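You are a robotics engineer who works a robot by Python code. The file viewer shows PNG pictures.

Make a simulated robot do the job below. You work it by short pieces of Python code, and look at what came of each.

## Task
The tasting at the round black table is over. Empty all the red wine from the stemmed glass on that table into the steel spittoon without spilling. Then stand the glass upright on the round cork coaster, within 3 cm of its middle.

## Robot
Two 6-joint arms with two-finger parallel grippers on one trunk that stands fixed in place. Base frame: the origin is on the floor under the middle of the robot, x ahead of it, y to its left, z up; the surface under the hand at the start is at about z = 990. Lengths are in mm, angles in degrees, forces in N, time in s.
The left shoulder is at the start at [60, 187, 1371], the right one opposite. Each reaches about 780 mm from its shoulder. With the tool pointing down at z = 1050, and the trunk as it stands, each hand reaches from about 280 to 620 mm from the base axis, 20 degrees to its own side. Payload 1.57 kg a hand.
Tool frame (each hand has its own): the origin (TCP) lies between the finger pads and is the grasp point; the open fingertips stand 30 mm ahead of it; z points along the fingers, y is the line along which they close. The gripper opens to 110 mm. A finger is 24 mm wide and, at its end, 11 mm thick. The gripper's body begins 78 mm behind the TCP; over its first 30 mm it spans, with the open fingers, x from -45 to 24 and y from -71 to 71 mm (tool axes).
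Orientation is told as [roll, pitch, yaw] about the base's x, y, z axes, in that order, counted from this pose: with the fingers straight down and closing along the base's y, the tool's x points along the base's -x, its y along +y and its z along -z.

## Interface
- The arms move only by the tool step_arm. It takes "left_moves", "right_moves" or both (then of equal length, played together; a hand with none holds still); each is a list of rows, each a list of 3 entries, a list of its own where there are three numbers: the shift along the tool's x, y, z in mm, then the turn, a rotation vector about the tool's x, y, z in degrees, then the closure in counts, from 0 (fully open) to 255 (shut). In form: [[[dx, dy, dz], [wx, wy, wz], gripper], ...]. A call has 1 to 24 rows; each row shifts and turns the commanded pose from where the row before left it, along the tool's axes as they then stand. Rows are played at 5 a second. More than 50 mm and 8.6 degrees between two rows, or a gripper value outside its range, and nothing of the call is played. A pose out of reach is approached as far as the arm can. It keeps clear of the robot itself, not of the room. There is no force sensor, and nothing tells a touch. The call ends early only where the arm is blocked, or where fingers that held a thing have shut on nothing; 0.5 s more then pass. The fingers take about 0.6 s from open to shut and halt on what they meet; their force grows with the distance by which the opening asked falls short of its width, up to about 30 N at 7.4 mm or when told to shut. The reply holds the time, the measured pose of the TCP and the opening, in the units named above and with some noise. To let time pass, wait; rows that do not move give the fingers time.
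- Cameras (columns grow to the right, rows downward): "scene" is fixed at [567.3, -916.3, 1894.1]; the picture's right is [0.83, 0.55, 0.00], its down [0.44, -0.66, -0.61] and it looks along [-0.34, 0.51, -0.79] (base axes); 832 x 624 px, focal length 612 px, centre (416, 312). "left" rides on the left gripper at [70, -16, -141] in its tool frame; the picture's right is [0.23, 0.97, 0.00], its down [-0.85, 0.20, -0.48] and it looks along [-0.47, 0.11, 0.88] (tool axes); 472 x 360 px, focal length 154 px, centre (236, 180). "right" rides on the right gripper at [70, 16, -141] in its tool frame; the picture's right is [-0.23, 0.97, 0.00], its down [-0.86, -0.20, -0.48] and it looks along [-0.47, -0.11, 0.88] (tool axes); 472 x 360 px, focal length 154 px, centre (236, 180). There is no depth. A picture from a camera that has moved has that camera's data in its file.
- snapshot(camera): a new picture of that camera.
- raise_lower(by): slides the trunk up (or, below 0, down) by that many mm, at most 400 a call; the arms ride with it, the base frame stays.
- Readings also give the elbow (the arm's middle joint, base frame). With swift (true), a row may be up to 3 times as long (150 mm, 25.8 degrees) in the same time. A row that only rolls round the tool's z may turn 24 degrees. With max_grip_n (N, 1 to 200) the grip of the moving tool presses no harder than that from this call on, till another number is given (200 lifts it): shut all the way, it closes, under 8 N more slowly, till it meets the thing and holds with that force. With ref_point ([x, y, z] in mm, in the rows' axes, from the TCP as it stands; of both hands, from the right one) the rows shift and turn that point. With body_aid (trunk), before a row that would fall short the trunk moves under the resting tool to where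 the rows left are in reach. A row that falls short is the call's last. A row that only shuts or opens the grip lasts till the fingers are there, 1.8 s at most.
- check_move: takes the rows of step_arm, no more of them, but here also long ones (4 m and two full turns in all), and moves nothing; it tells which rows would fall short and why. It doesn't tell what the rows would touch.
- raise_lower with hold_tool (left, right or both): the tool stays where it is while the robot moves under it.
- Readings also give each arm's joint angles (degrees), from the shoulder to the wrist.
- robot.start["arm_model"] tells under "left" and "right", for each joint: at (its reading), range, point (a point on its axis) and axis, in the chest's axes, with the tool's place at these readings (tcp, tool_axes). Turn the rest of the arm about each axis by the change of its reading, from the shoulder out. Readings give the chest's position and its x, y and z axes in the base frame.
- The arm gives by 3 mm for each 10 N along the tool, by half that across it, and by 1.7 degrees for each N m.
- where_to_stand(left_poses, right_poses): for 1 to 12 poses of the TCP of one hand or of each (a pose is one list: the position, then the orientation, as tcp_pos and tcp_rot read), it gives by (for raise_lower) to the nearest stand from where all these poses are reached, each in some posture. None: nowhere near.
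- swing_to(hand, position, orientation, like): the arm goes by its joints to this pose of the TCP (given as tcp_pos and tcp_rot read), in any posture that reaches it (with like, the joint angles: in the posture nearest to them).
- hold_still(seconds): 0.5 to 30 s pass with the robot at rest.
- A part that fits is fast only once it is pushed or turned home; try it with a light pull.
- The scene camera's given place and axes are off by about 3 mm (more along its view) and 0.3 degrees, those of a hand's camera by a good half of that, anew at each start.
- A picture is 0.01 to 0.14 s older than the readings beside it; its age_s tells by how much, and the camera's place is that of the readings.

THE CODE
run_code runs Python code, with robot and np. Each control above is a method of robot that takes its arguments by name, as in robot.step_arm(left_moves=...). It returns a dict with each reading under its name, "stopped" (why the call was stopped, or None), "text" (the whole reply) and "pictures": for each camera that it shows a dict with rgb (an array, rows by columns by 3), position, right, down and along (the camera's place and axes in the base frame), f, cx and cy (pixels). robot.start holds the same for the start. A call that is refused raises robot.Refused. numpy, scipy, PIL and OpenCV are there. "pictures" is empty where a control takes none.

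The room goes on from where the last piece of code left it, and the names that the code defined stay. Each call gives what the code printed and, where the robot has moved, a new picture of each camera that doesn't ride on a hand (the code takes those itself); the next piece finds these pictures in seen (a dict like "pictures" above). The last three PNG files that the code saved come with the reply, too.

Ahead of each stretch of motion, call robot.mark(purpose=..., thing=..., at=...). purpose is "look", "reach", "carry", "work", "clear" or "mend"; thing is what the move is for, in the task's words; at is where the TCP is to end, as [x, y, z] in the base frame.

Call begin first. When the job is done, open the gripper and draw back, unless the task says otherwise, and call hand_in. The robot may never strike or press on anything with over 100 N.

Request:
begin()

```text
The code runs in /workdir/runs/start0.
t: 0.0
left_tcp_pos: [403.7, -38.4, 1391.3]
left_tcp_rot: [0.0, 0.0, -0.1]
left_finger_gap: 110.1
left_joint angles: [-33.0, 26.6, 0.0, 65.9, 0.0, 87.4, 32.9]
left_elbow: [191.0, 99.7, 1610.2]
right_tcp_pos: [142.4, -433.5, 1467.6]
right_tcp_rot: [0.0, 0.0, 0.1]
right_finger_gap: 110.0
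right_joint angles: [71.6, -4.7, 0.0, 90.3, 0.0, 94.4, -71.6]
right_elbow: [61.4, -196.1, 1658.1]
trunk travel left (down, up): [-899.0, 91.0]
chest position: [0.3, -1.3, 1370.5]
chest axes: [[1.0, -0.0002, -0.0003], [0.0002, 1.0, 0.0011], [0.0003, -0.0011, 1.0]]
at 0 s; pictures: scene
```

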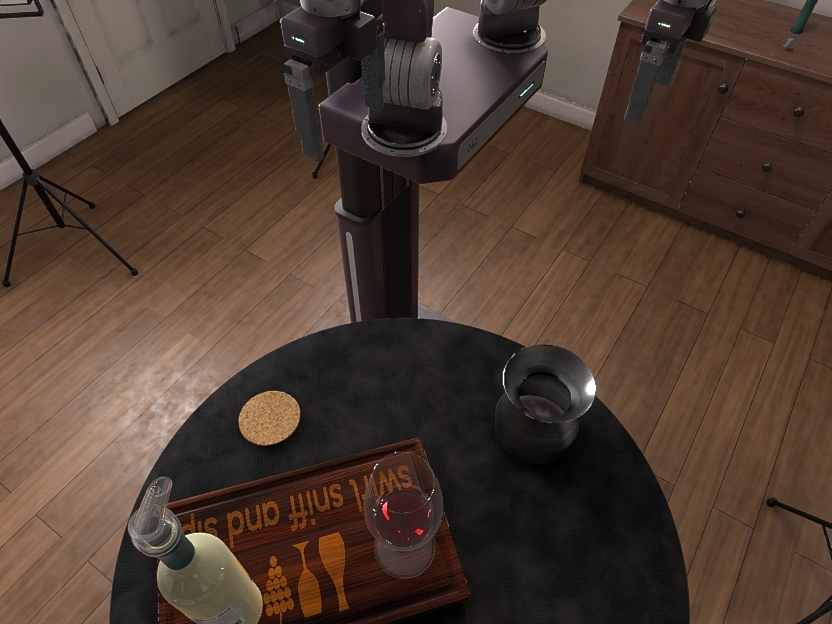

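```python
from PIL import Image
import json
s=robot.start
for k,v in s.items():
    if k not in('pictures',): print(k, v)
def save(p,name,scale=1,box=None):
    im=Image.fromarray(np.asarray(p['rgb']).astype(np.uint8))
    if box: im=im.crop(box)
    if scale!=1: im=im.resize((int(im.width*scale),int(im.height*scale)),Image.LANCZOS)
    im.save(name)
P={}
for c in ['scene','left','right']:
    r=robot.snapshot(camera=c)
    P[c]=r['pictures'][c]
    print(c,{k:v for k,v in P[c].items() if k!='rgb'})
save(P['left'],'l.png',2);save(P['right'],'r.png',2);save(P['scene'],'s.png',3,(330,320,630,624))
```

```text
stopped None
text t: 0.0
left_tcp_pos: [403.7, -38.4, 1391.3]
left_tcp_rot: [0.0, 0.0, -0.1]
left_finger_gap: 110.1
left_joint angles: [-33.0, 26.6, 0.0, 65.9, 0.0, 87.4, 32.9]
left_elbow: [191.0, 99.7, 1610.2]
right_tcp_pos: [142.4, -433.5, 1467.6]
right_tcp_rot: [0.0, 0.0, 0.1]
right_finger_gap: 110.0
right_joint angles: [71.6, -4.7, 0.0, 90.3, 0.0, 94.4, -71.6]
right_elbow: [61.4, -196.1, 1658.1]
trunk travel left (down, up): [-899.0, 91.0]
chest position: [0.3, -1.3, 1370.5]
chest axes: [[1.0, -0.0002, -0.0003], [0.0002, 1.0, 0.0011], [0.0003, -0.0011, 1.0]]
t 0.0
left_tcp_pos [403.7, -38.4, 1391.3]
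left_tcp_rot [0.0, 0.0, -0.1]
left_finger_gap 110.1
left_joint angles [-33.0, 26.6, 0.0, 65.9, 0.0, 87.4, 32.9]
left_elbow [191.0, 99.7, 1610.2]
right_tcp_pos [142.4, -433.5, 1467.6]
right_tcp_rot [0.0, 0.0, 0.1]
right_finger_gap 110.0
right_joint angles [71.6, -4.7, 0.0, 90.3, 0.0, 94.4, -71.6]
right_elbow [61.4, -196.1, 1658.1]
trunk travel left (down, up) [-899.0, 91.0]
chest position [0.3, -1.3, 1370.5]
chest axes [[1.0, -0.0002, -0.0003], [0.0002, 1.0, 0.0011], [0.0003, -0.0011, 1.0]]
arm_model {'left': {'at': [-33.02, 26.64, 0.0, 65.9, 0.02, 87.41, 32.95], 'range': [[-129.0, 129.0], [-18.0, 155.0], [0.0, 0.0], [2.0, 147.0], [-164.0, 164.0], [-55.0, 115.0], [-172.0, 172.0]], 'point': [[59.6, 188.8, -99.9], [59.6, 188.9, 0.1], [91.8, 168.1, 76.8], [191.9, 103.1, 240.7], [260.5, 58.6, 270.5], [403.6, -34.5, 263.1], [403.7, -34.6, 193.1]], 'axis': [[-0.0003, 0.0011, 1.0], [0.545, 0.8385, -0.0008], [0.0, 0.0, 0.0], [0.545, 0.8385, -0.0008], [-0.8376, 0.5445, 0.0434], [0.545, 0.8385, -0.0011], [-0.0009, 0.0019, 1.0]], 'slides': [False, False, False, False, False, False, False], 'tcp': [403.9, -34.9, 20.1], 'tool_axes': [[-1.0, 0.0013, -0.0009], [0.0013, 1.0, -0.0019], [0.0009, -0.0019, -1.0]]}, 'right': {'at': [71.61, -4.72, 0.0, 90.29, -0.01, 94.43, -71.61], 'range': [[-129.0, 129.0], [-18.0, 155.0], [0.0, 0.0], [2.0, 147.0], [-164.0, 164.0], [-55.0, 115.0], [-172.0, 172.0]], 'point': [[59.6, -185.9, -99.4], [59.6, -185.8, 0.6], [57.3, -179.0, 86.0], [62.6, -194.7, 288.0], [87.0, -268.3, 327.6], [140.8, -430.0, 341.0], [140.8, -430.1, 271.0]], 'axis': [[0.0003, -0.0011, -1.0], [0.949, 0.3154, -0.0001], [0.0, 0.0, 0.0], [0.949, 0.3154, -0.0001], [0.3144, -0.946, 0.0785], [0.949, 0.3154, -0.0002], [0.0002, -0.0012, -1.0]], 'slides': [False, False, False, False, False, False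, False], 'tcp': [140.8, -430.3, 98.0], 'tool_axes': [[-1.0, 0.0001, -0.0002], [0.0001, 1.0, -0.0012], [0.0002, -0.0012, -1.0]]}}
scene {'position': array([ 567.3, -916.3, 1894.1]), 'right': array([0.8324, 0.5542, 0.    ]), 'down': array([ 0.4388, -0.6591, -0.6108]), 'along': array([-0.3385,  0.5084, -0.7918]), 'f': 611.6, 'cx': 416.0, 'cy': 312.0, 'age_s': 0.066}
left {'position': array([ 335.5,  -54.7, 1531.5]), 'right': array([-2.262e-01,  9.741e-01, -3.000e-04]), 'down': array([0.8551, 0.1987, 0.479 ]), 'along': array([ 0.4666,  0.1081, -0.8778]), 'f': 154.1, 'cx': 236.0, 'cy': 180.0, 'age_s': 0.046}
right {'position': array([  72.4, -417.2, 1607.8]), 'right': array([2.275e-01, 9.738e-01, 7.000e-04]), 'down': array([ 0.8552, -0.2002,  0.4782]), 'along': array([ 0.4658, -0.1082, -0.8782]), 'f': 154.1, 'cx': 236.0, 'cy': 180.0, 'age_s': 0.042}
at 0 s; pictures: l.png, r.png, s.png
```

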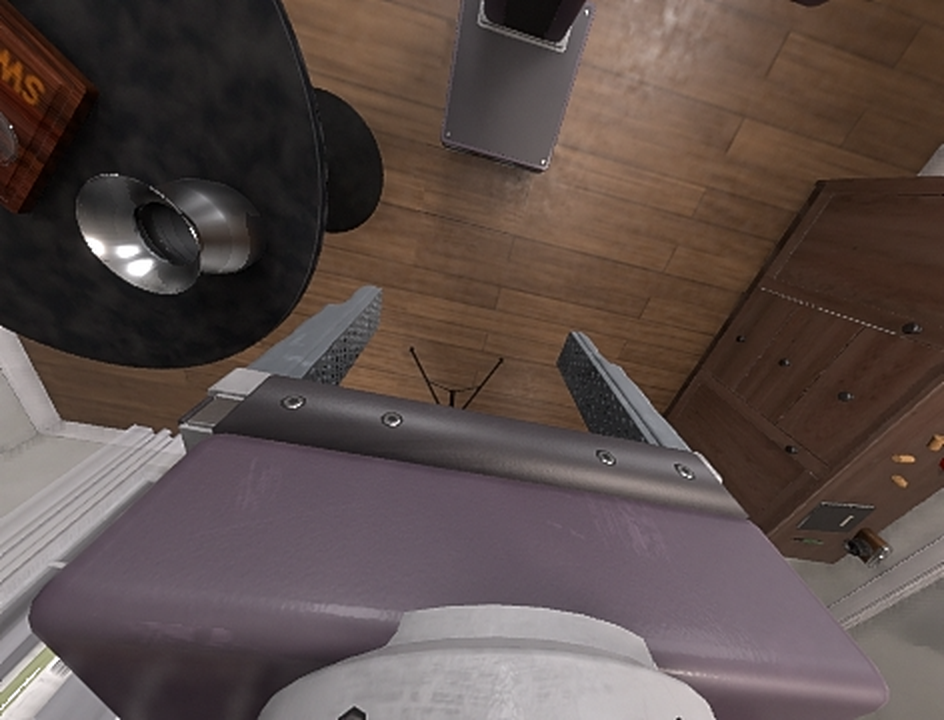

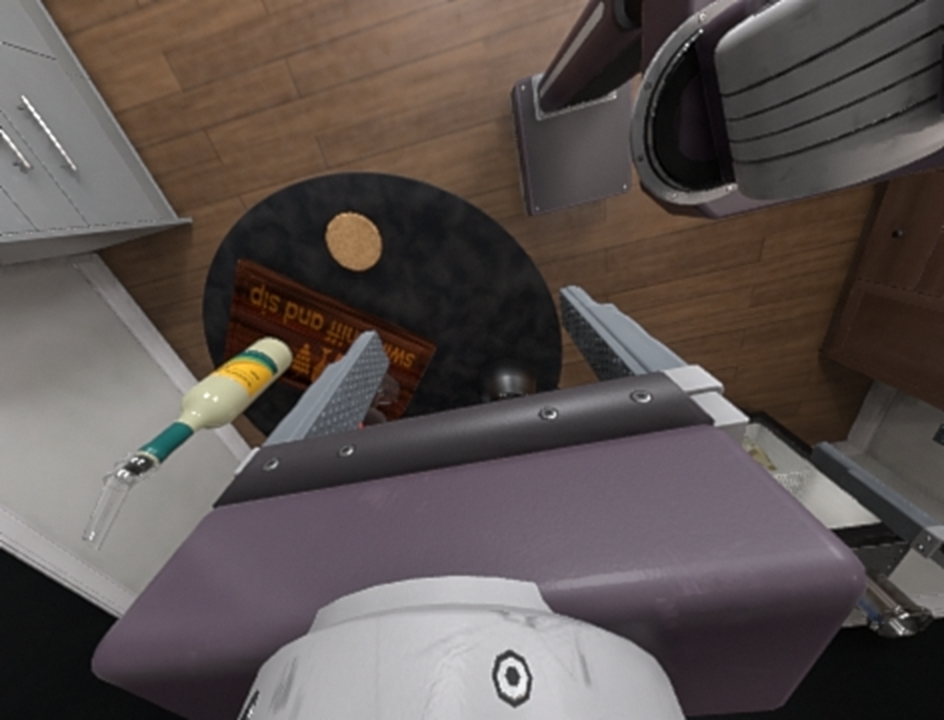

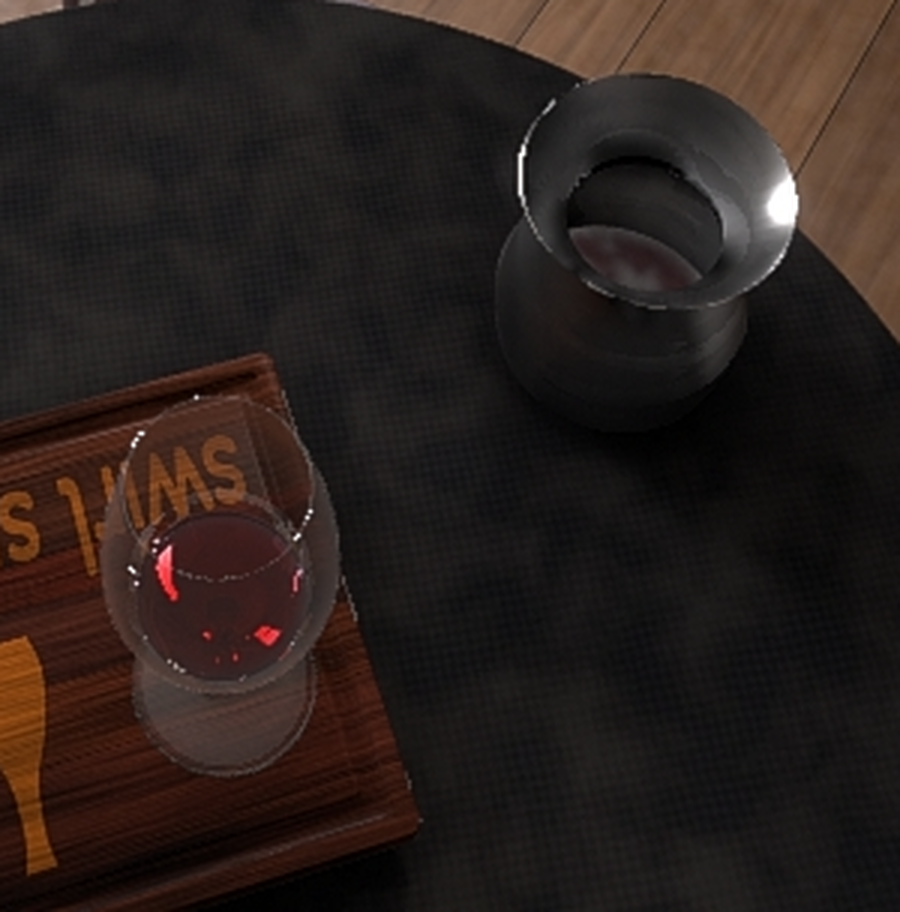

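```python
from PIL import ImageDraw
def avg(c,n=8):
    L=[robot.snapshot(camera=c)['pictures'][c] for i in range(n)]
    p=dict(L[-1]); p['rgb']=np.mean([np.asarray(l['rgb'],float) for l in L],0)
    for k in('position','right','down','along'): p[k]=np.mean([l[k] for l in L],0)
    return p
def ray(p,u,v):
    d=np.array(p['along'])+np.array(p['right'])*(u-p['cx'])/p['f']+np.array(p['down'])*(v-p['cy'])/p['f']
    return np.array(p['position']),d/np.linalg.norm(d)
def onz(p,u,v,z):
    o,d=ray(p,u,v); return o+d*(z-o[2])/d[2]
def proj(p,X):
    d=np.asarray(X,float)-p['position']; z=d@p['along']
    return np.stack([p['cx']+p['f']*(d@p['right'])/z,p['cy']+p['f']*(d@p['down'])/z],-1)
def tri(*a):
    A=np.zeros((3,3));b=np.zeros(3);rs=[ray(*x) for x in a]
    for o,d in rs:
        M=np.eye(3)-np.outer(d,d);A+=M;b+=M@o
    X=np.linalg.solve(A,b)
    return X,[round(float(np.linalg.norm(np.cross(X-o,d))),1) for o,d in rs]
def zoom(p,name,box,sc,gamma=0.6,grid=10,curves=()):
    a=(np.clip(np.asarray(p['rgb'],float)/255,0,1)**gamma*255).astype(np.uint8)
    im=Image.fromarray(a).crop(box); im=im.resize((im.width*sc,im.height*sc),Image.BICUBIC)
    d=ImageDraw.Draw(im)
    if grid:
        for u in range((box[0]//grid+1)*grid,box[2],grid):
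            d.line([((u-box[0])*sc,0),((u-box[0])*sc,8)],fill=(255,255,0)); d.text(((u-box[0])*sc+2,8),str(u),fill=(255,255,0))
        for v in range((box[1]//grid+1)*grid,box[3],grid):
            d.line([(0,(v-box[1])*sc),(8,(v-box[1])*sc)],fill=(255,255,0)); d.text((10,(v-box[1])*sc-4),str(v),fill=(255,255,0))
    for C in curves:
        for u,v in proj(p,C):
            x,y=(u-box[0])*sc,(v-box[1])*sc
            d.ellipse([x-1,y-1,x+1,y+1],fill=(0,255,0))
    im.save(name)
A={c:avg(c) for c in ['scene','left','right']}
zoom(A['scene'],'a.png',(350,440,460,590),7)
zoom(A['right'],'b.png',(100,90,290,230),6)
zoom(A['left'],'c.png',(0,30,150,170),7)
print(tri((A['scene'],269.5,418),(A['right'],177,120.5)))
print(tri((A['scene'],419,438),(A['right'],218,173.5),(A['left'],49,45)))
print(tri((A['scene'],469,596),(A['left'],9,106)))
```

```text
(array([ 100.84168222, -652.49692673,  987.82092852]), [0.2, 0.2])
(array([ 334.50284025, -556.12531235, 1014.48999413]), [1.2, 4.1, 3.6])
(array([ 515.97252524, -712.69609169, 1019.09232481]), [0.4, 0.4])
at 0 s; pictures: a.png, b.png, c.png
```

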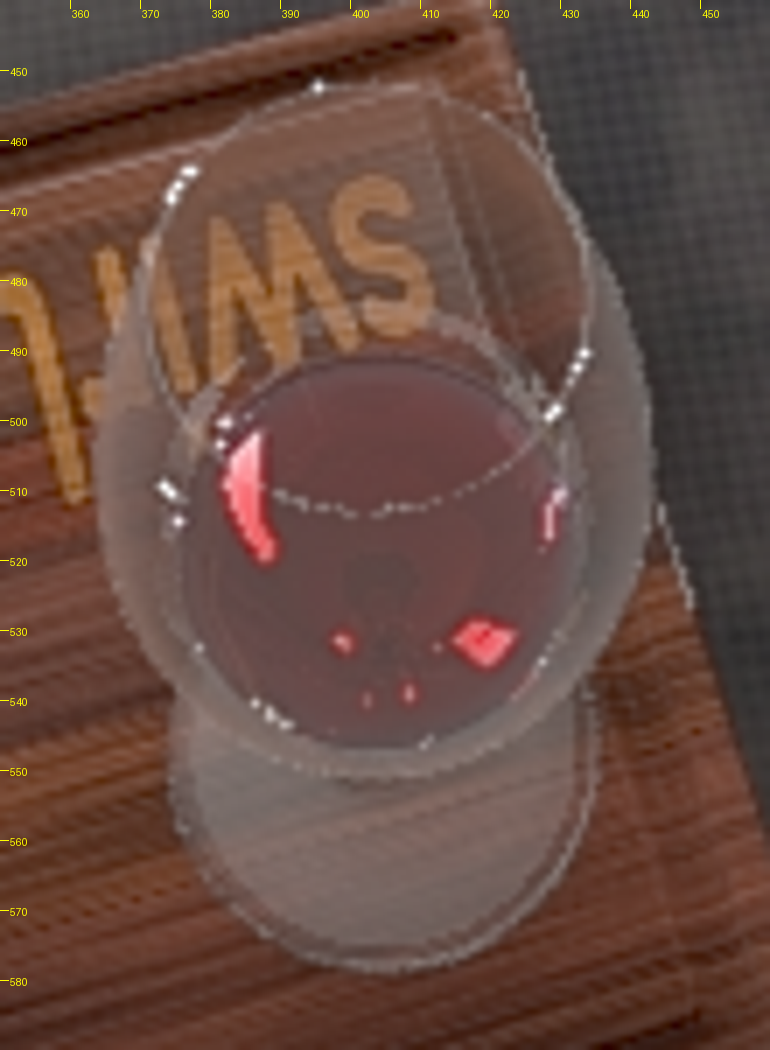

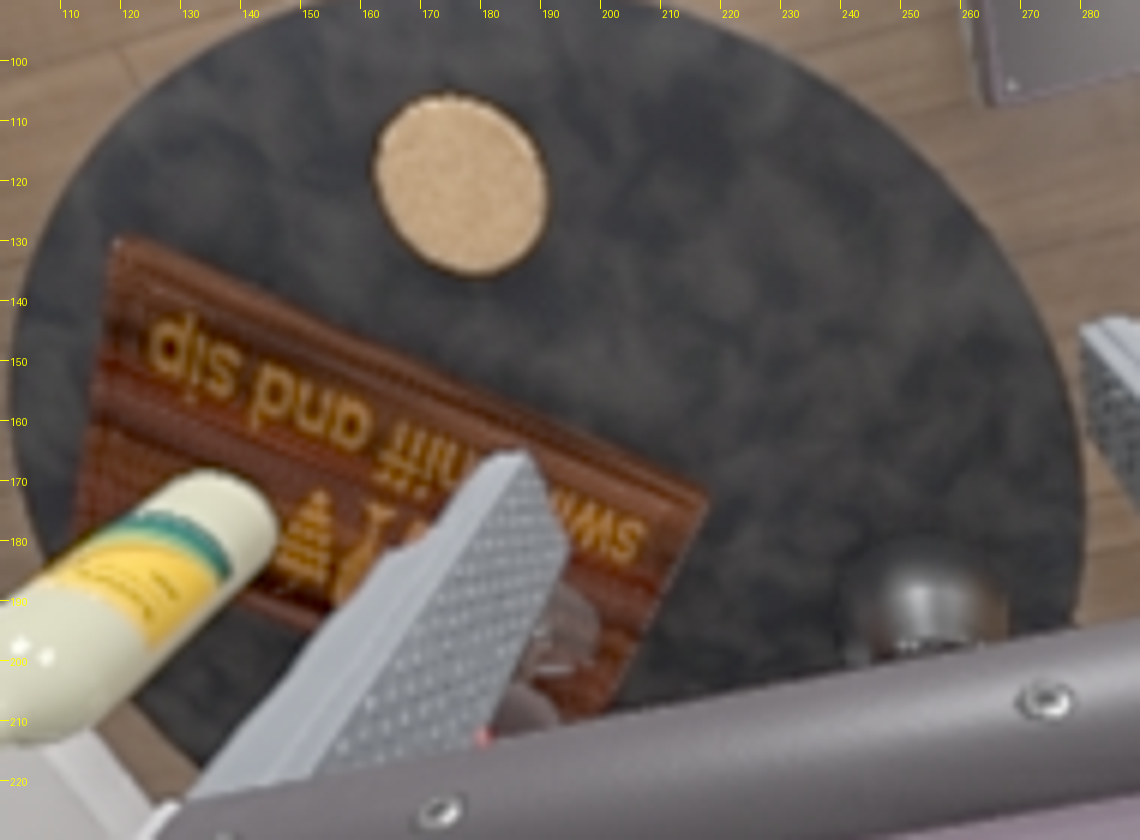

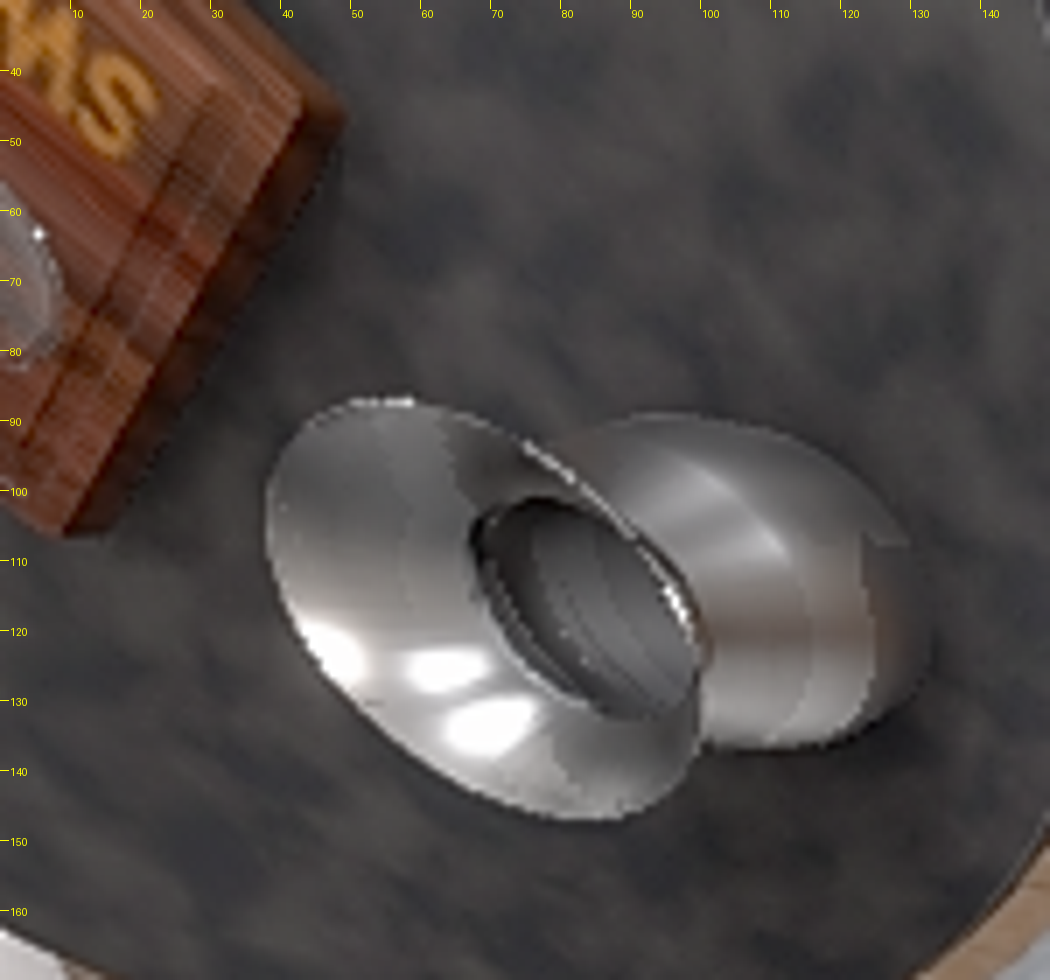

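```python
zoom(A['scene'],'a.png',(480,330,610,475),7)
zoom(A['scene'],'b.png',(110,370,330,624),4,grid=20)
zoom(A['scene'],'c.png',(300,420,490,624),5,grid=20)
```

```text
at 0 s; pictures: a.png, b.png, c.png
```

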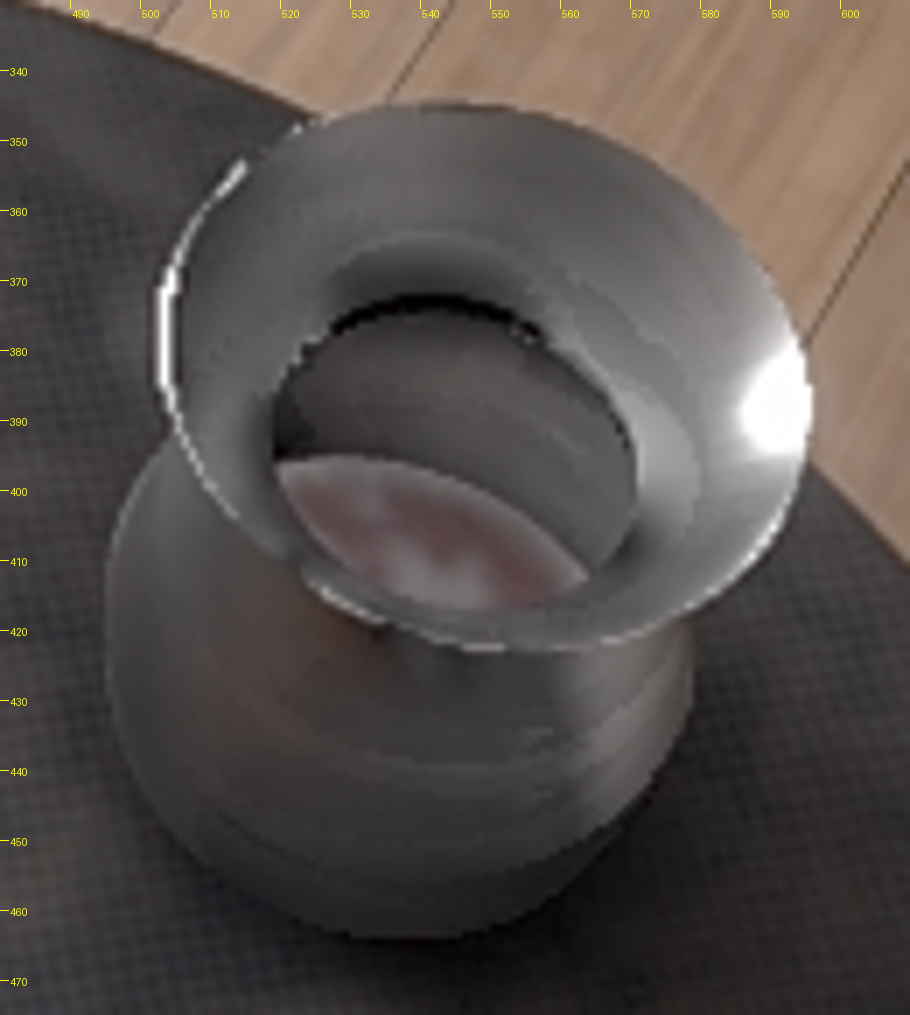

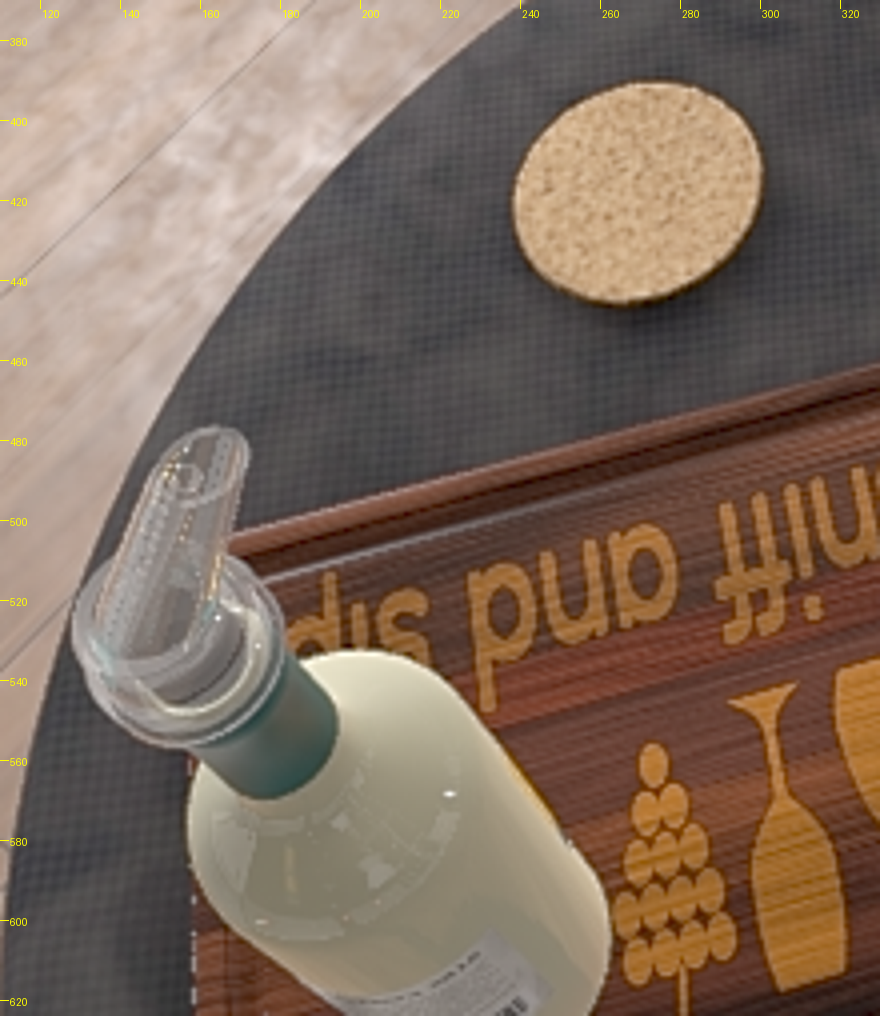

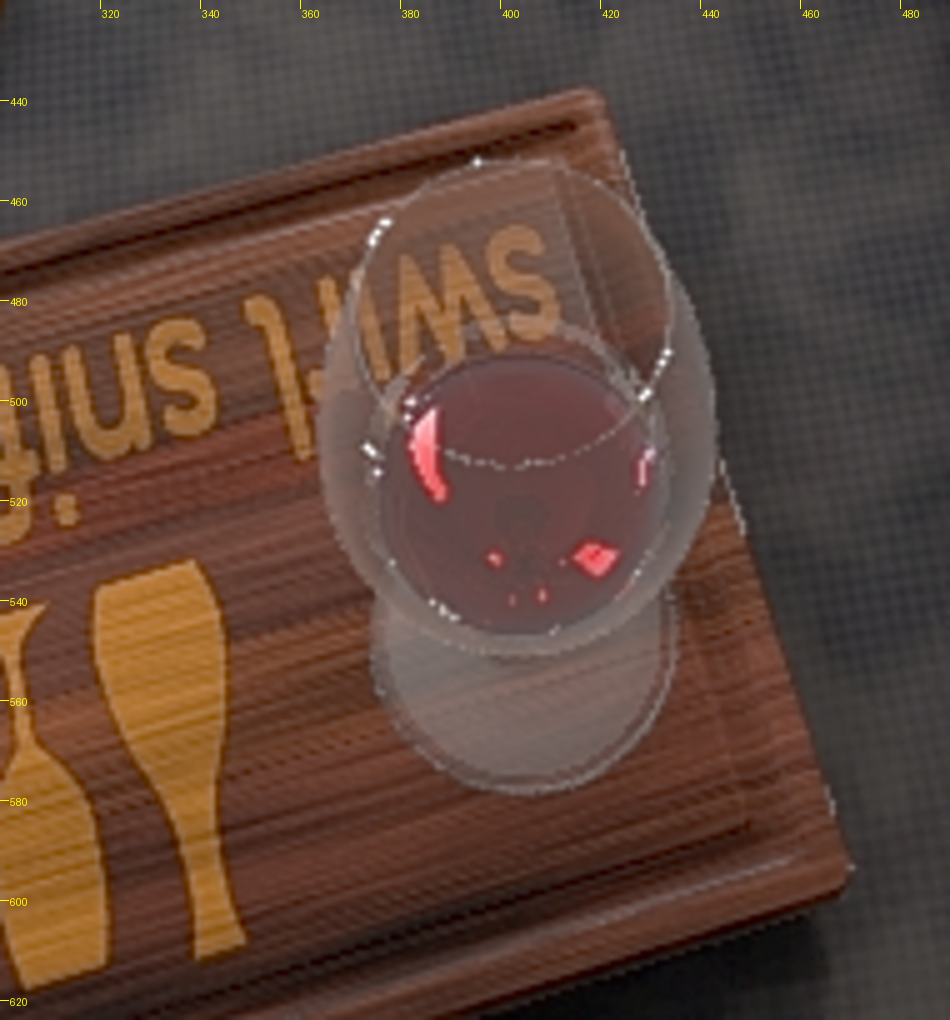

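```python
from scipy.optimize import least_squares
def px(box,sc,pts): return [(box[0]+x/sc,box[1]+y/sc) for x,y in pts]
def circ(c,r,n=72):
    t=np.linspace(0,2*np.pi,n,endpoint=False); return np.array(c)+r*np.stack([np.cos(t),np.sin(t),0*t],1)
def cres(p,pts,c,r):
    C=proj(p,circ(c,r,1440)); 
    out=[]
    for q in pts:
        d=np.linalg.norm(C-q,axis=1); i=d.argmin(); t=C[(i+1)%1440]-C[i-1]; t/=np.linalg.norm(t)
        e=np.array(q)-C[i]; out.append(t[0]*e[1]-t[1]*e[0])
    return np.array(out)
def fitc(obs,x0,z=None):
    def f(x):
        c=[x[0],x[1],x[2] if z is None else z]
        return np.concatenate([cres(p,pts,c,x[3]) for p,pts in obs]+[[0 if z is None else x[2]-z]])
    r=least_squares(f,x0,diff_step=1e-4); return r.x.round(1),round(float(np.sqrt(np.mean(r.fun**2))),2)
S,Lc,Rc=A['scene'],A['left'],A['right']
sp_s=px((480,330),7,[(450,101),(300,128),(240,165),(163,290),(160,370),(200,475),(330,600),(480,650),(620,642),(760,555),(812,410),(790,325),(700,200),(580,123)])
sp_l=px((0,30),7,[(385,400),(300,432),(266,520),(300,645),(400,750),(500,805),(590,820),(670,795),(702,720),(678,600),(600,503),(527,443)])
print('spit rim',fitc([(S,sp_s),(Lc,sp_l)],[450,-420,1130,60]))
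nk_s=px((480,330),7,[(430,295),(330,330),(272,430),(300,520),(380,590),(490,608),(590,578),(637,480),(610,400),(540,330)])
nk_l=px((0,30),7,[(530,497),(470,545),(490,610),(550,680),(640,720),(690,690)])
print('spit neck',fitc([(S,nk_s),(Lc,nk_l)],[450,-420,1100,35]))
ft_s=px((350,440),7,[(168,780),(185,850),(240,920),(310,960),(390,972),(480,950),(560,880),(597,790),(597,730),(172,720)])
ft_l=px((0,30),7,[(2,183),(40,232),(62,300),(52,350),(20,370)])
ft_r=px((100,90),6,[(570,585),(595,615),(597,645),(575,672),(545,678)])
print('foot',fitc([(S,ft_s),(Lc,ft_l)],[400,-700,1010,40]),fitc([(S,ft_s),(Rc,ft_r)],[400,-700,1010,40]),fitc([(S,ft_s),(Lc,ft_l),(Rc,ft_r)],[400,-700,1010,40]))
rim_s=px((350,440),7,[(318,87),(380,83),(490,118),(560,190),(590,290),(583,355),(552,413),(490,475),(400,508),(330,510),(280,495),(195,440),(150,340),(150,255),(178,188),(240,120)])
for z in [1160,1180,1200,1220,1240]: print('rim',fitc([(S,rim_s)],[400,-700,z,35],z))
for z in [1000,1005,1010,1015]: print('foot',fitc([(S,ft_s)],[400,-700,z,35],z))
co_s=px((110,370),4,[(660,81),(570,108),(514,200),(545,275),(620,301),(710,272),(763,175),(735,108)])
co_r=px((100,90),6,[(450,93),(395,120),(374,170),(405,243),(475,275),(530,250),(548,195),(520,125)])
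print('coaster',fitc([(S,co_s),(Rc,co_r)],[100,-650,990,50]))
```

```text
spit rim (array([ 473.4, -430.5, 1137.9,   66.2]), 0.53)
spit neck (array([ 472.8, -429.5, 1100.4,   38.1]), 0.39)
foot (array([ 410.2, -708.3, 1025.3,   42.7]), 0.22) (array([ 409.9, -708. , 1024.1,   42.9]), 0.31) (array([ 410.1, -708.2, 1025.3,   42.8]), 0.3)
rim (array([ 387.5, -676.8, 1160. ,   39.8]), 0.19)
rim (array([ 392.4, -683.4, 1180. ,   38.7]), 0.19)
rim (array([ 397.3, -689.9, 1200. ,   37.6]), 0.19)
rim (array([ 402.2, -696.4, 1220. ,   36.5]), 0.19)
rim (array([ 407.1, -702.9, 1240. ,   35.4]), 0.19)
foot (array([ 405.6, -702.3, 1000. ,   43.9]), 0.22)
foot (array([ 406.5, -703.5, 1005. ,   43.7]), 0.22)
foot (array([ 407.4, -704.7, 1010. ,   43.5]), 0.22)
foot (array([ 408.3, -705.9, 1015. ,   43.2]), 0.22)
coaster (array([ 102.7, -651.8,  992.9,   51.2]), 0.53)
at 0 s; pictures: none, as the robot has not moved
```

```python
from scipy.spatial.transform import Rotation as Ro, Slerp
tb_s=[(400,318),(300,337),(240,372),(190,415),(150,473),(120,545),(110,615),(480,329),(600,400),(650,465),(680,540),(690,615)]
tb_r=[(175,86.5),(130,99),(107,130),(102,155),(110,187),(220,94),(255,116),(276,148),(281,175)]
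tb_l=[(141,0),(155,45),(163,100),(157,140),(130,173),(85,184),(30,175)]
print('table',fitc([(S,tb_s),(Rc,tb_r),(Lc,tb_l)],[400,-700,990,400]))
print('bottle tip',tri((S,160,485),(Rc,45,270)),'collar',tri((S,154,531),(Rc,66,234)),'neckbase',tri((S,177,552),(Rc,92,214)))
print('tray corner',tri((S,419,438),(Lc,43,45)),tri((S,469,596),(Lc,9,106)),onz(Rc,119,129,1020))
AM=robot.start['arm_model']['right']
ch=np.array(robot.start['chest position']); CA=np.array(robot.start['chest axes']).T
q0=np.array(AM['at']);pts=np.array(AM['point']);ax=np.array(AM['axis']);rng=np.array(AM['range'])
T0=np.array(AM['tool_axes']).T
def fk(q,dz=0,full=False):
    R=np.eye(3);t=np.zeros(3);J=[];Ax=[]
    for i in range(7):
        J.append(R@pts[i]+t);Ax.append(R@ax[i])
        if i==2: continue
        Ri=Ro.from_rotvec(ax[i]/np.linalg.norm(ax[i])*np.radians(q[i]-q0[i])).as_matrix()
        t=t+R@(pts[i]-Ri@pts[i]);R=R@Ri
    o=ch+[0,0,dz]
    p=o+CA@(R@np.array(AM['tcp'])+t);Rt=CA@R@T0
    if full: return p,Rt,np.array([o+CA@j for j in J]),np.array([CA@a for a in Ax])
    return p,Rt
idx=[0,1,3,4,5,6]
def ik(p,R,qs,dz=0,it=60):
    q=np.array(qs,float)
    for k in range(it):
        pp,RR,J,Ax=fk(q,dz,True)
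        e=np.r_[p-pp,Ro.from_matrix(R@RR.T).as_rotvec()*200]
        if np.linalg.norm(e)<0.05: break
        Jm=np.array([np.r_[np.cross(Ax[i],pp-J[i]),Ax[i]*200] for i in idx]).T
        d=np.linalg.solve(Jm.T@Jm+4*np.eye(6),Jm.T@e); d=np.degrees(d)
        m=np.abs(d).max()
        if m>15:d*=15/m
        q[idx]+=d
    return q,np.linalg.norm(e)
def margin(q): return min(min(q[i]-rng[i,0],rng[i,1]-q[i]) for i in idx)
D0=np.diag([-1.,1,-1])
def rot2R(r): return Ro.from_euler('xyz',r,degrees=True).as_matrix()@D0
def R2rot(R): return Ro.from_matrix(R@D0).as_euler('xyz',degrees=True)
def side(az,pitch,up):
    a,b=np.radians([az,pitch]); z=np.array([np.cos(a)*np.cos(b),np.sin(a)*np.cos(b),-np.sin(b)])
    y=np.array([-np.sin(a),np.cos(a),0])*(-1 if up else 1)
    return np.stack([np.cross(y,z),y,z],1)
print(fk(q0,0,True)[:3])
np.set_printoptions(suppress=True,precision=1,linewidth=160)
G=np.array([410.1,-708.2,1100]);CO=np.array([102.5,-652,1070])
for dz in [0,-100,-200,-300]:
  for pitch in [0,15,30]:
    q,e=ik(G,side(-56,pitch,False),[56,60,0,80,0,-30,0],dz); q2,e2=ik(CO,side(-85,pitch,False),[85,60,0,80,0,-30,0],dz)
    print(dz,pitch,q,round(e,1),q2,round(e2,1))
```

```text
table (array([ 392.3, -692.4,  975.7,  410.8]), 1.0)
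bottle tip (array([ 289.24261633, -871.80171229, 1417.44355543]), [0.1, 0.1]) collar (array([ 269.62273586, -897.02594171, 1335.19748969]), [0.1, 0.1]) neckbase (array([ 268.46560972, -894.5700145 , 1262.19549356]), [2.5, 2.5])
tray corner (array([ 335.63665734, -559.67116175, 1022.24064858]), [0.2, 0.2]) (array([ 515.97252524, -712.69609169, 1019.09232481]), [0.4, 0.4]) [  78.09067288 -860.06381285 1020.        ]
(array([ 141.04334, -431.73596, 1467.98443]), array([[-1.00000004e+00,  2.99640000e-04, -1.00240000e-04],
       [ 3.00220000e-04,  1.00000130e+00, -1.00040000e-04],
       [ 1.00110000e-04, -1.00030000e-04, -1.00000138e+00]]), array([[  59.833  , -187.10258, 1270.87763],
       [  59.86302, -187.11258, 1370.87774],
       [  57.59   , -180.40606, 1456.28591],
       [  62.94746, -196.32932, 1658.26705],
       [  87.34462, -269.97776, 1697.77877],
       [ 141.1163 , -431.70326, 1710.98476],
       [ 141.09528, -431.72626, 1640.98465]]))
0 0 [ 56.1  90.9   0.   73.5  -0.2 -74.4   0. ] 0.0 [  84.5   94.2    0.   106.7    0.5 -110.9    0.2] 0.0
0 15 [ 56.1  78.9   0.   83.8  -0.2 -57.7   0.1] 0.0 [ 84.5  81.4   0.  118.7   0.5 -95.2   0.2] 0.0
0 30 [ 56.1  70.5   0.   84.4  -0.2 -34.8   0.1] 0.0 [ 84.5  68.6   0.  123.9   0.4 -72.5   0.1] 0.0
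-100 0 [ 56.1  71.2   0.   92.2  -0.2 -73.4   0. ] 0.0 [  84.5   74.2    0.   127.     0.5 -111.3    0.2] 0.0
-100 15 [ 56.1  60.6   0.   96.6  -0.2 -52.3   0.1] 0.0 [ 84.5  60.1   0.  134.8   0.5 -89.8   0.1] 0.0
-100 30 [ 56.1  53.9   0.   92.5  -0.3 -26.4   0.2] 0.0 [ 84.5  46.4   0.  135.2   0.4 -61.6   0. ] 0.0
-200 0 [ 56.1  53.4   0.  101.8  -0.2 -65.2   0.1] 0.0 [  84.5   51.5    0.   140.7    0.5 -102.2    0.1] 0.0
-200 15 [ 56.1  44.4   0.  101.2  -0.2 -40.6   0.1] 0.0 [ 84.5  35.7   0.  143.2   0.5 -73.8  -0. ] 0.0
-200 30 [ 56.1  40.2   0.   92.4  -0.6 -12.7   0.5] 0.0 [ 84.5  23.6   0.  137.9   0.6 -41.5  -0.2] 0.0
-300 0 [ 56.1  37.9   0.  103.4  -0.2 -51.4   0.1] 0.0 [ 84.5  25.7   0.  145.9   0.5 -81.6  -0.1] 0.0
-300 15 [ 56.1  31.5   0.   97.9  -0.4 -24.4   0.3] 0.0 [ 84.5  11.8   0.  142.    0.6 -48.8  -0.3] 0.0
-300 30 [56.1 31.   0.  84.2  1.5  4.8 -1.5] 0.0 [ 84.5   5.4   0.  131.4   1.3 -16.9  -1. ] 0.0
at 0 s; pictures: none, as the robot has not moved
```

```python
def Rz(a): return Ro.from_euler('z',a,degrees=True).as_matrix()
def best(p,R,dz=0):
    out=[]
    for s in ([70,80,0,80,130,80,0],[70,80,0,80,-130,80,0]):
        q,e=ik(p,R,s,dz); q[[4,6]]=(q[[4,6]]+180)%360-180
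        if e<0.5 and q[5]>0: out.append(q)
    return max(out,key=margin) if out else None
for az in [-15,-25,-35]:
  for pitch in [0,10]:
    q=best(G,side(az,pitch,True)); print('G',az,pitch,q,round(margin(q)),fk(q,0,True)[2][[3,5]].ravel())
    R=side(az,pitch,True);q=best(G-R[:,2]*110,R); print('  pre',q,round(margin(q)))
for az in [-35,-45,-55,-65]:
  for pitch in [0,10]:
    R=side(az,pitch,True)
    q=best(CO,R); print('C',az,pitch,q,round(margin(q)),fk(q,0,True)[2][[3,5]].ravel())
    q=best(CO-R[:,2]*90,R); print('  post',q,round(margin(q)))
SP=np.array([473.2,-430.2,1138])
for az in [-15,0,15]:
    R=side(az,0,True); left=np.array([-np.sin(np.radians(az)),np.cos(np.radians(az)),0])
    for tilt in [0,70,130]:
        p=SP-left*160*(np.sin(np.radians(tilt)) if tilt else 1)+[0,0,(40-160*np.cos(np.radians(tilt)) if tilt else 30)]
        q=best(p,R@Rz(-tilt)); print('P',az,tilt,p,q,round(margin(q)),-(R@Rz(-tilt))[:,0])
```

```text
Traceback (most recent call last):
  File "code6", line 11, in <module>
    q=best(G,side(az,pitch,True)); print('G',az,pitch,q,round(margin(q)),fk(q,0,True)[2][[3,5]].ravel())
                                                              ~~~~~~^^^
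  File "code5", line 37, in margin
    def margin(q): return min(min(q[i]-rng[i,0],rng[i,1]-q[i]) for i in idx)
                          ~~~^^^^^^^^^^^^^^^^^^^^^^^^^^^^^^^^^^^^^^^^^^^^^^^
  File "code5", line 37, in <genexpr>
    def margin(q): return min(min(q[i]-rng[i,0],rng[i,1]-q[i]) for i in idx)
                                  ~^^^
TypeError: 'NoneType' object is not subscriptable
at 0 s; pictures: none, as the robot has not moved
```

```python
def best(p,R,dz=0):
    out=[]
    for s in ([70,80,0,80,130,80,0],[70,80,0,80,-130,80,0],[70,80,0,80,50,-80,170],[70,80,0,80,-50,-80,170],[90,80,0,100,110,90,-120],[90,80,0,100,-110,90,120]):
        q,e=ik(p,R,s,dz)
        if q[5]<0:
            q[5]*=-1;q[4]+=180;q[6]+=180; q,e=ik(p,R,q,dz)
        q=(q+180)%360-180
        if e<0.5 and q[5]>0: out.append(q)
    return max(out,key=margin) if out else np.zeros(7)
for az in [-15,-25,-30,-35,-40]:
  for pitch in [0,10]:
    q=best(G,side(az,pitch,True)); print('G',az,pitch,q,round(margin(q)),fk(q,0,True)[2][[3,5]].ravel())
    R=side(az,pitch,True);q=best(G-R[:,2]*110,R); print('  pre',q,round(margin(q)))
for az in [-35,-45,-55,-65]:
  for pitch in [0,10]:
    R=side(az,pitch,True)
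    q=best(CO,R); print('C',az,pitch,q,round(margin(q)),fk(q,0,True)[2][[3,5]].ravel())
    q=best(CO-R[:,2]*90,R); print('  post',q,round(margin(q)))
SP=np.array([473.2,-430.2,1138])
for az in [-15,0,15]:
    R=side(az,0,True); left=np.array([-np.sin(np.radians(az)),np.cos(np.radians(az)),0])
    for tilt in [0,70,130]:
        p=SP-left*160*(np.sin(np.radians(tilt)) if tilt else 1)+[0,0,(40-160*np.cos(np.radians(tilt)) if tilt else 30)]
        q=best(p,R@Rz(-tilt)); print('P',az,tilt,p,q,round(margin(q)),(R@Rz(-tilt))[:,0])
```

```text
G -15 0 [0. 0. 0. 0. 0. 0. 0.] -2 [  93.2 -187.1 1656.5   59.8 -187.1 1907.8]
  pre [ 88.7  96.7   0.   54.6 104.3  82.3  27.7] 33
G -15 10 [ 75.4  96.6   0.   40.9 105.7  62.9  41.3] 39 [ 130.2 -458.  1305.   178.9 -646.2 1142.2]
  pre [ 88.1  83.5   0.   69.5 100.6  73.5  26.9] 41
G -25 0 [ 72.7  98.4   0.   50.  127.7  69.3  24.5] 36 [ 142.3 -452.3 1296.4  189.9 -605.5 1100. ]
  pre [ 85.3  89.9   0.   77.5 119.1  83.8  11. ] 31
G -25 10 [ 72.4  88.8   0.   61.2 124.1  61.1  24.8] 40 [ 146.5 -459.9 1343.3  193.2 -607.1 1142.2]
  pre [ 84.6  77.8   0.   89.1 117.7  73.6  11.8] 41
G -30 0 [ 70.7  95.6   0.   57.8 136.1  70.2  18.1] 28 [ 152.7 -452.3 1309.8  199.7 -586.7 1100. ]
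  pre [ 82.6  88.3   0.   85.4 127.2  86.2   5. ] 29
G -30 10 [ 70.4  86.7   0.   67.7 133.3  61.2  18.7] 31 [ 156.2 -457.5 1354.2  202.8 -588.5 1142.2]
  pre [ 81.9  76.3   0.   96.4 126.8  75.5   6. ] 37
G -35 0 [ 68.4  93.7   0.   63.6 144.5  71.2  12.9] 20 [ 164.1 -450.1 1319.   211.  -568.8 1100. ]
  pre [ 79.1  87.4   0.   91.7 135.9  89.3   0.6] 26
G -35 10 [ 68.1  85.1   0.   72.6 142.4  61.7  13.6] 22 [ 167.1 -453.8 1362.1  214.1 -570.9 1142.2]
  pre [ 78.5  75.3   0.  102.4 136.2  78.3   1.6] 28
G -40 0 [ 65.8  92.4   0.   67.9 152.8  72.3   8.8] 11 [ 176.4 -446.  1325.4  223.9 -552.  1100. ]
  pre [ 74.8  86.9   0.   96.6 145.1  92.9  -2. ] 19
G -40 10 [ 65.5  84.    0.   76.4 151.4  62.5   9.4] 13 [ 178.9 -448.8 1367.7  226.8 -554.4 1142.2]
  pre [ 74.2  74.8   0.  107.2 145.9  81.6  -1.1] 18
C -35 0 [115.6  95.4   0.   73.8  99.2  88.3  10.7] 13 [ -61.9 -440.6 1310.6  -96.6 -512.6 1070. ]
  post [130.   95.2   0.   74.9  85.   90.9   9.9] -1
C -35 10 [115.1  86.6   0.   83.9  98.1  78.5   9.6] 14 [ -61.8 -447.2 1354.5  -93.5 -514.7 1112.2]
  post [129.2  83.2   0.   88.4  84.3  80.7   8.5] 0
C -45 0 [113.8  93.4   0.   85.8 111.2  89.7   0.8] 15 [ -54.3 -446.3 1320.8  -69.3 -480.2 1070. ]
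  post [130.   92.9   0.   91.   94.9  90.3  -3.9] -1
C -45 10 [113.1  84.8   0.   95.  111.8  79.9   0.2] 16 [ -53.2 -451.4 1363.4  -66.7 -482.8 1112.2]
  post [129.1  81.3   0.  103.4  96.7  80.5  -4.7] 0
C -55 0 [110.   92.8   0.   94.9 124.8  94.4  -6.4] 19 [ -37.1 -453.7 1323.5  -36.9 -453.  1070. ]
  post [127.6  93.5   0.  103.3 106.6  94.9 -16. ] 1
C -55 10 [109.4  84.4   0.  103.8 126.5  84.8  -6.6] 20 [ -35.5 -458.4 1365.7  -34.8 -456.  1112.2]
  post [126.5  82.    0.  115.4 110.5  85.8 -16.5] 2
C -65 0 [103.8  93.2   0.  101.5 140.3 101.4  -9.3] 14 [  -7.6 -462.3 1321.6   -0.2 -431.8 1070. ]
  post [121.   96.2   0.  112.2 120.7 105.4 -24.1] 8
C -65 10 [103.2  84.8   0.  110.2 142.4  91.8  -9.2] 22 [  -6.  -466.9 1363.6    1.4 -435.1 1112.2]
  post [119.7  84.9   0.  124.5 125.8  97.3 -23.8] 9
P -15 0 [ 431.8 -584.7 1168. ] [ 67.7  75.6   0.   94.3 126.9  83.9   8. ] 31 [0. 0. 1.]
P -15 70 [ 434.3 -575.4 1123.3] [ 66.7  83.9   0.   88.4 128.   85.3 -64. ] 30 [0.2 0.9 0.3]
P -15 130 [ 441.5 -548.6 1280.8] [  63.8   52.3    0.   115.4  130.5   81.9 -120.6] 32 [ 0.2  0.7 -0.6]
P 0 0 [ 473.2 -590.2 1168. ] [ 67.1  83.    0.   68.3 110.3  79.2  26.8] 36 [0. 0. 1.]
P 0 70 [ 473.2 -580.6 1123.3] [ 66.6  91.1   0.   61.9 111.1  79.6 -45. ] 35 [0.  0.9 0.3]
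P 0 130 [ 473.2 -552.8 1280.8] [  65.    58.7    0.    94.8  112.6   79.1 -105.7] 36 [ 0.   0.8 -0.6]
P 15 0 [ 514.6 -584.7 1168. ] [0. 0. 0. 0. 0. 0. 0.] -2 [0. 0. 1.]
P 15 70 [ 512.1 -575.4 1123.3] [0. 0. 0. 0. 0. 0. 0.] -2 [-0.2  0.9  0.3]
P 15 130 [ 504.9 -548.6 1280.8] [ 63.6  68.9   0.   68.4  98.4  82.3 -87.8] 33 [-0.2  0.7 -0.6]
at 0 s; pictures: none, as the robot has not moved
```

```python
def rows_from(poses,grip,p0,R0):
    rows=[];p,R=np.array(p0,float),R0
    for k,(pn,Rn) in enumerate(poses):
        g=grip[k] if hasattr(grip,'__len__') else grip
        rows.append([[round(float(x),3) for x in R.T@(pn-p)],[round(float(x),3) for x in Ro.from_matrix(R.T@Rn).as_rotvec(degrees=True)],int(g)])
        p,R=pn,Rn
    return rows
def rowmax(rows): return max(np.linalg.norm(r[0]) for r in rows),max(np.linalg.norm(r[1]) for r in rows)
hand=np.array([[x,y,z] for x in(-12,12) for y in(-68,-55,55,68) for z in(30,0,-40,-78)]+[[x,y,z] for x in(-45,24) for y in(-75,0,75) for z in(-78,-110,-150)]+[[95,y,z] for y in(-10,40) for z in(-120,-165)]+[[x,y,-243] for x in(-55,55) for y in(-55,55)],float)
OB={'glass':((410,-708),48,1258),'spit':((473,-430),70,1140),'bottle':((270,-893),45,1430)}
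def clear(p,R,H=hand):
    W=p+H@R.T;o={}
    for k,(c,r,top) in OB.items():
        dr=np.linalg.norm(W[:,:2]-c,axis=1)-r;dzz=W[:,2]-top
        o[k]=round(float(np.min(np.where((dr<0)&(dzz<0),np.maximum(dr,dzz),np.hypot(np.maximum(dr,0),np.maximum(dzz,0))))))
    o['zmin']=round(float(W[:,2].min()));return o
ps=np.array(robot.start['right_tcp_pos']);Rs=rot2R(robot.start['right_tcp_rot'])
Rg=side(-30,0,True)
Rpre=side(-30,4,True); pre=G-Rg[:,2]*115+[0,0,12]
print(np.degrees(Ro.from_matrix(Rs.T@Rpre).magnitude()))
qpre=best(pre,Rpre)
for s in np.linspace(0,1,13):
    q=q0+(qpre-q0)*s;p,R=fk(q);print(p,R[:,2],clear(p,R))
sl=Slerp([0,1],Ro.from_matrix([Rs,Rpre]));q=q0
for s in np.linspace(0,1,13):
    p=ps+(pre-ps)*s;R=sl(s).as_matrix();q,e=ik(p,R,q);print(p,R[:,2],q,round(margin(q)),clear(p,R))
```

```text
158.10555772762
[ 141.  -431.7 1468. ] [-0. -0. -1.] {'glass': 335, 'spit': 392, 'bottle': 365, 'zmin': 1438}
[ 183.4 -433.1 1437.6] [ 0.1  0.2 -1. ] {'glass': 292, 'spit': 337, 'bottle': 337, 'zmin': 1395}
[ 223.7 -434.3 1413.2] [ 0.3  0.3 -0.9] {'glass': 258, 'spit': 288, 'bottle': 309, 'zmin': 1358}
[ 261.4 -438.2 1394. ] [ 0.4  0.4 -0.8] {'glass': 233, 'spit': 243, 'bottle': 278, 'zmin': 1329}
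[ 295.4 -447.  1378.5] [ 0.6  0.5 -0.7] {'glass': 209, 'spit': 205, 'bottle': 245, 'zmin': 1307}
[ 324.8 -462.3 1364.3] [ 0.7  0.5 -0.5] {'glass': 178, 'spit': 173, 'bottle': 224, 'zmin': 1290}
[ 348.3 -484.4 1348.6] [ 0.8  0.5 -0.4] {'glass': 156, 'spit': 148, 'bottle': 221, 'zmin': 1273}
[ 364.6 -512.4 1329. ] [ 0.9  0.4 -0.2] {'glass': 136, 'spit': 126, 'bottle': 201, 'zmin': 1256}
[ 372.7 -544.7 1302.8] [ 1.   0.2 -0.1] {'glass': 108, 'spit': 108, 'bottle': 193, 'zmin': 1224}
[ 371.5 -578.2 1268.3] [ 1.   0.1 -0. ] {'glass': 51, 'spit': 94, 'bottle': 178, 'zmin': 1187}
[ 360.8 -609.7 1224.7] [ 1.  -0.1  0. ] {'glass': -7, 'spit': 90, 'bottle': 162, 'zmin': 1149}
[ 340.2 -635.1 1172.2] [ 0.9 -0.3 -0. ] {'glass': 11, 'spit': 104, 'bottle': 153, 'zmin': 1108}
[ 310.5 -650.7 1112. ] [ 0.9 -0.5 -0.1] {'glass': 52, 'spit': 134, 'bottle': 126, 'zmin': 1073}
[ 142.4 -433.5 1467.6] [ 0.  0. -1.] [ 71.5  -4.3   0.   90.   -0.   94.4 -71.6] 14 {'glass': 333, 'spit': 391, 'bottle': 363, 'zmin': 1438}
[ 156.4 -451.6 1438. ] [-0.  -0.2 -1. ] [ 65.4  -7.4   0.  100.6  -5.3  79.3 -74.4] 11 {'glass': 296, 'spit': 358, 'bottle': 338, 'zmin': 1398}
[ 170.4 -469.7 1408.3] [-0.  -0.3 -0.9] [ 60.3  -9.6   0.  111.4 -11.6  63.5 -75.7] 8 {'glass': 261, 'spit': 328, 'bottle': 315, 'zmin': 1359}
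[ 184.4 -487.8 1378.7] [-0.  -0.5 -0.9] [ 56.5 -10.3   0.  122.2 -20.5  46.9 -74.3] 8 {'glass': 227, 'spit': 301, 'bottle': 294, 'zmin': 1322}
[ 198.4 -505.9 1349.1] [ 0.  -0.6 -0.8] [ 54.3  -8.6   0.  132.5 -37.7  29.7 -64.8] 9 {'glass': 195, 'spit': 279, 'bottle': 278, 'zmin': 1288}
[ 212.4 -524.  1319.4] [ 0.1 -0.7 -0.7] [ 54.   -3.3   0.  141.4 -88.3  17.8 -22.6] 6 {'glass': 164, 'spit': 254, 'bottle': 268, 'zmin': 1256}
[ 226.5 -542.1 1289.8] [ 0.2 -0.8 -0.6] [  56.     6.7    0.   147.9 -149.3   29.2   28.3] -1 {'glass': 138, 'spit': 227, 'bottle': 261, 'zmin': 1227}
[ 240.5 -560.2 1260.2] [ 0.3 -0.8 -0.5] [  60.    21.3    0.   150.2 -171.    51.7   36.6] -7 {'glass': 115, 'spit': 199, 'bottle': 258, 'zmin': 1201}
[ 254.5 -578.3 1230.5] [ 0.4 -0.8 -0.4] [  65.6   37.2    0.   147.2 -183.9   71.4   31.3] -20 {'glass': 97, 'spit': 165, 'bottle': 231, 'zmin': 1177}
[ 268.5 -596.4 1200.9] [ 0.6 -0.8 -0.3] [  71.5   51.2    0.   139.  -196.4   83.2   21.5] -32 {'glass': 85, 'spit': 138, 'bottle': 197, 'zmin': 1154}
[ 282.5 -614.5 1171.3] [ 0.7 -0.7 -0.2] [  76.7   62.7    0.   126.8 -209.3   87.    12.1] -45 {'glass': 74, 'spit': 128, 'bottle': 167, 'zmin': 1123}
[ 296.5 -632.6 1141.6] [ 0.8 -0.6 -0.1] [  80.7   72.6    0.   111.3 -221.8   85.9    6. ] -58 {'glass': 63, 'spit': 130, 'bottle': 143, 'zmin': 1096}
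[ 310.5 -650.7 1112. ] [ 0.9 -0.5 -0.1] [  83.2   82.3    0.    92.2 -233.6   82.7    4.4] -70 {'glass': 52, 'spit': 134, 'bottle': 126, 'zmin': 1073}
at 0 s; pictures: none, as the robot has not moved
```

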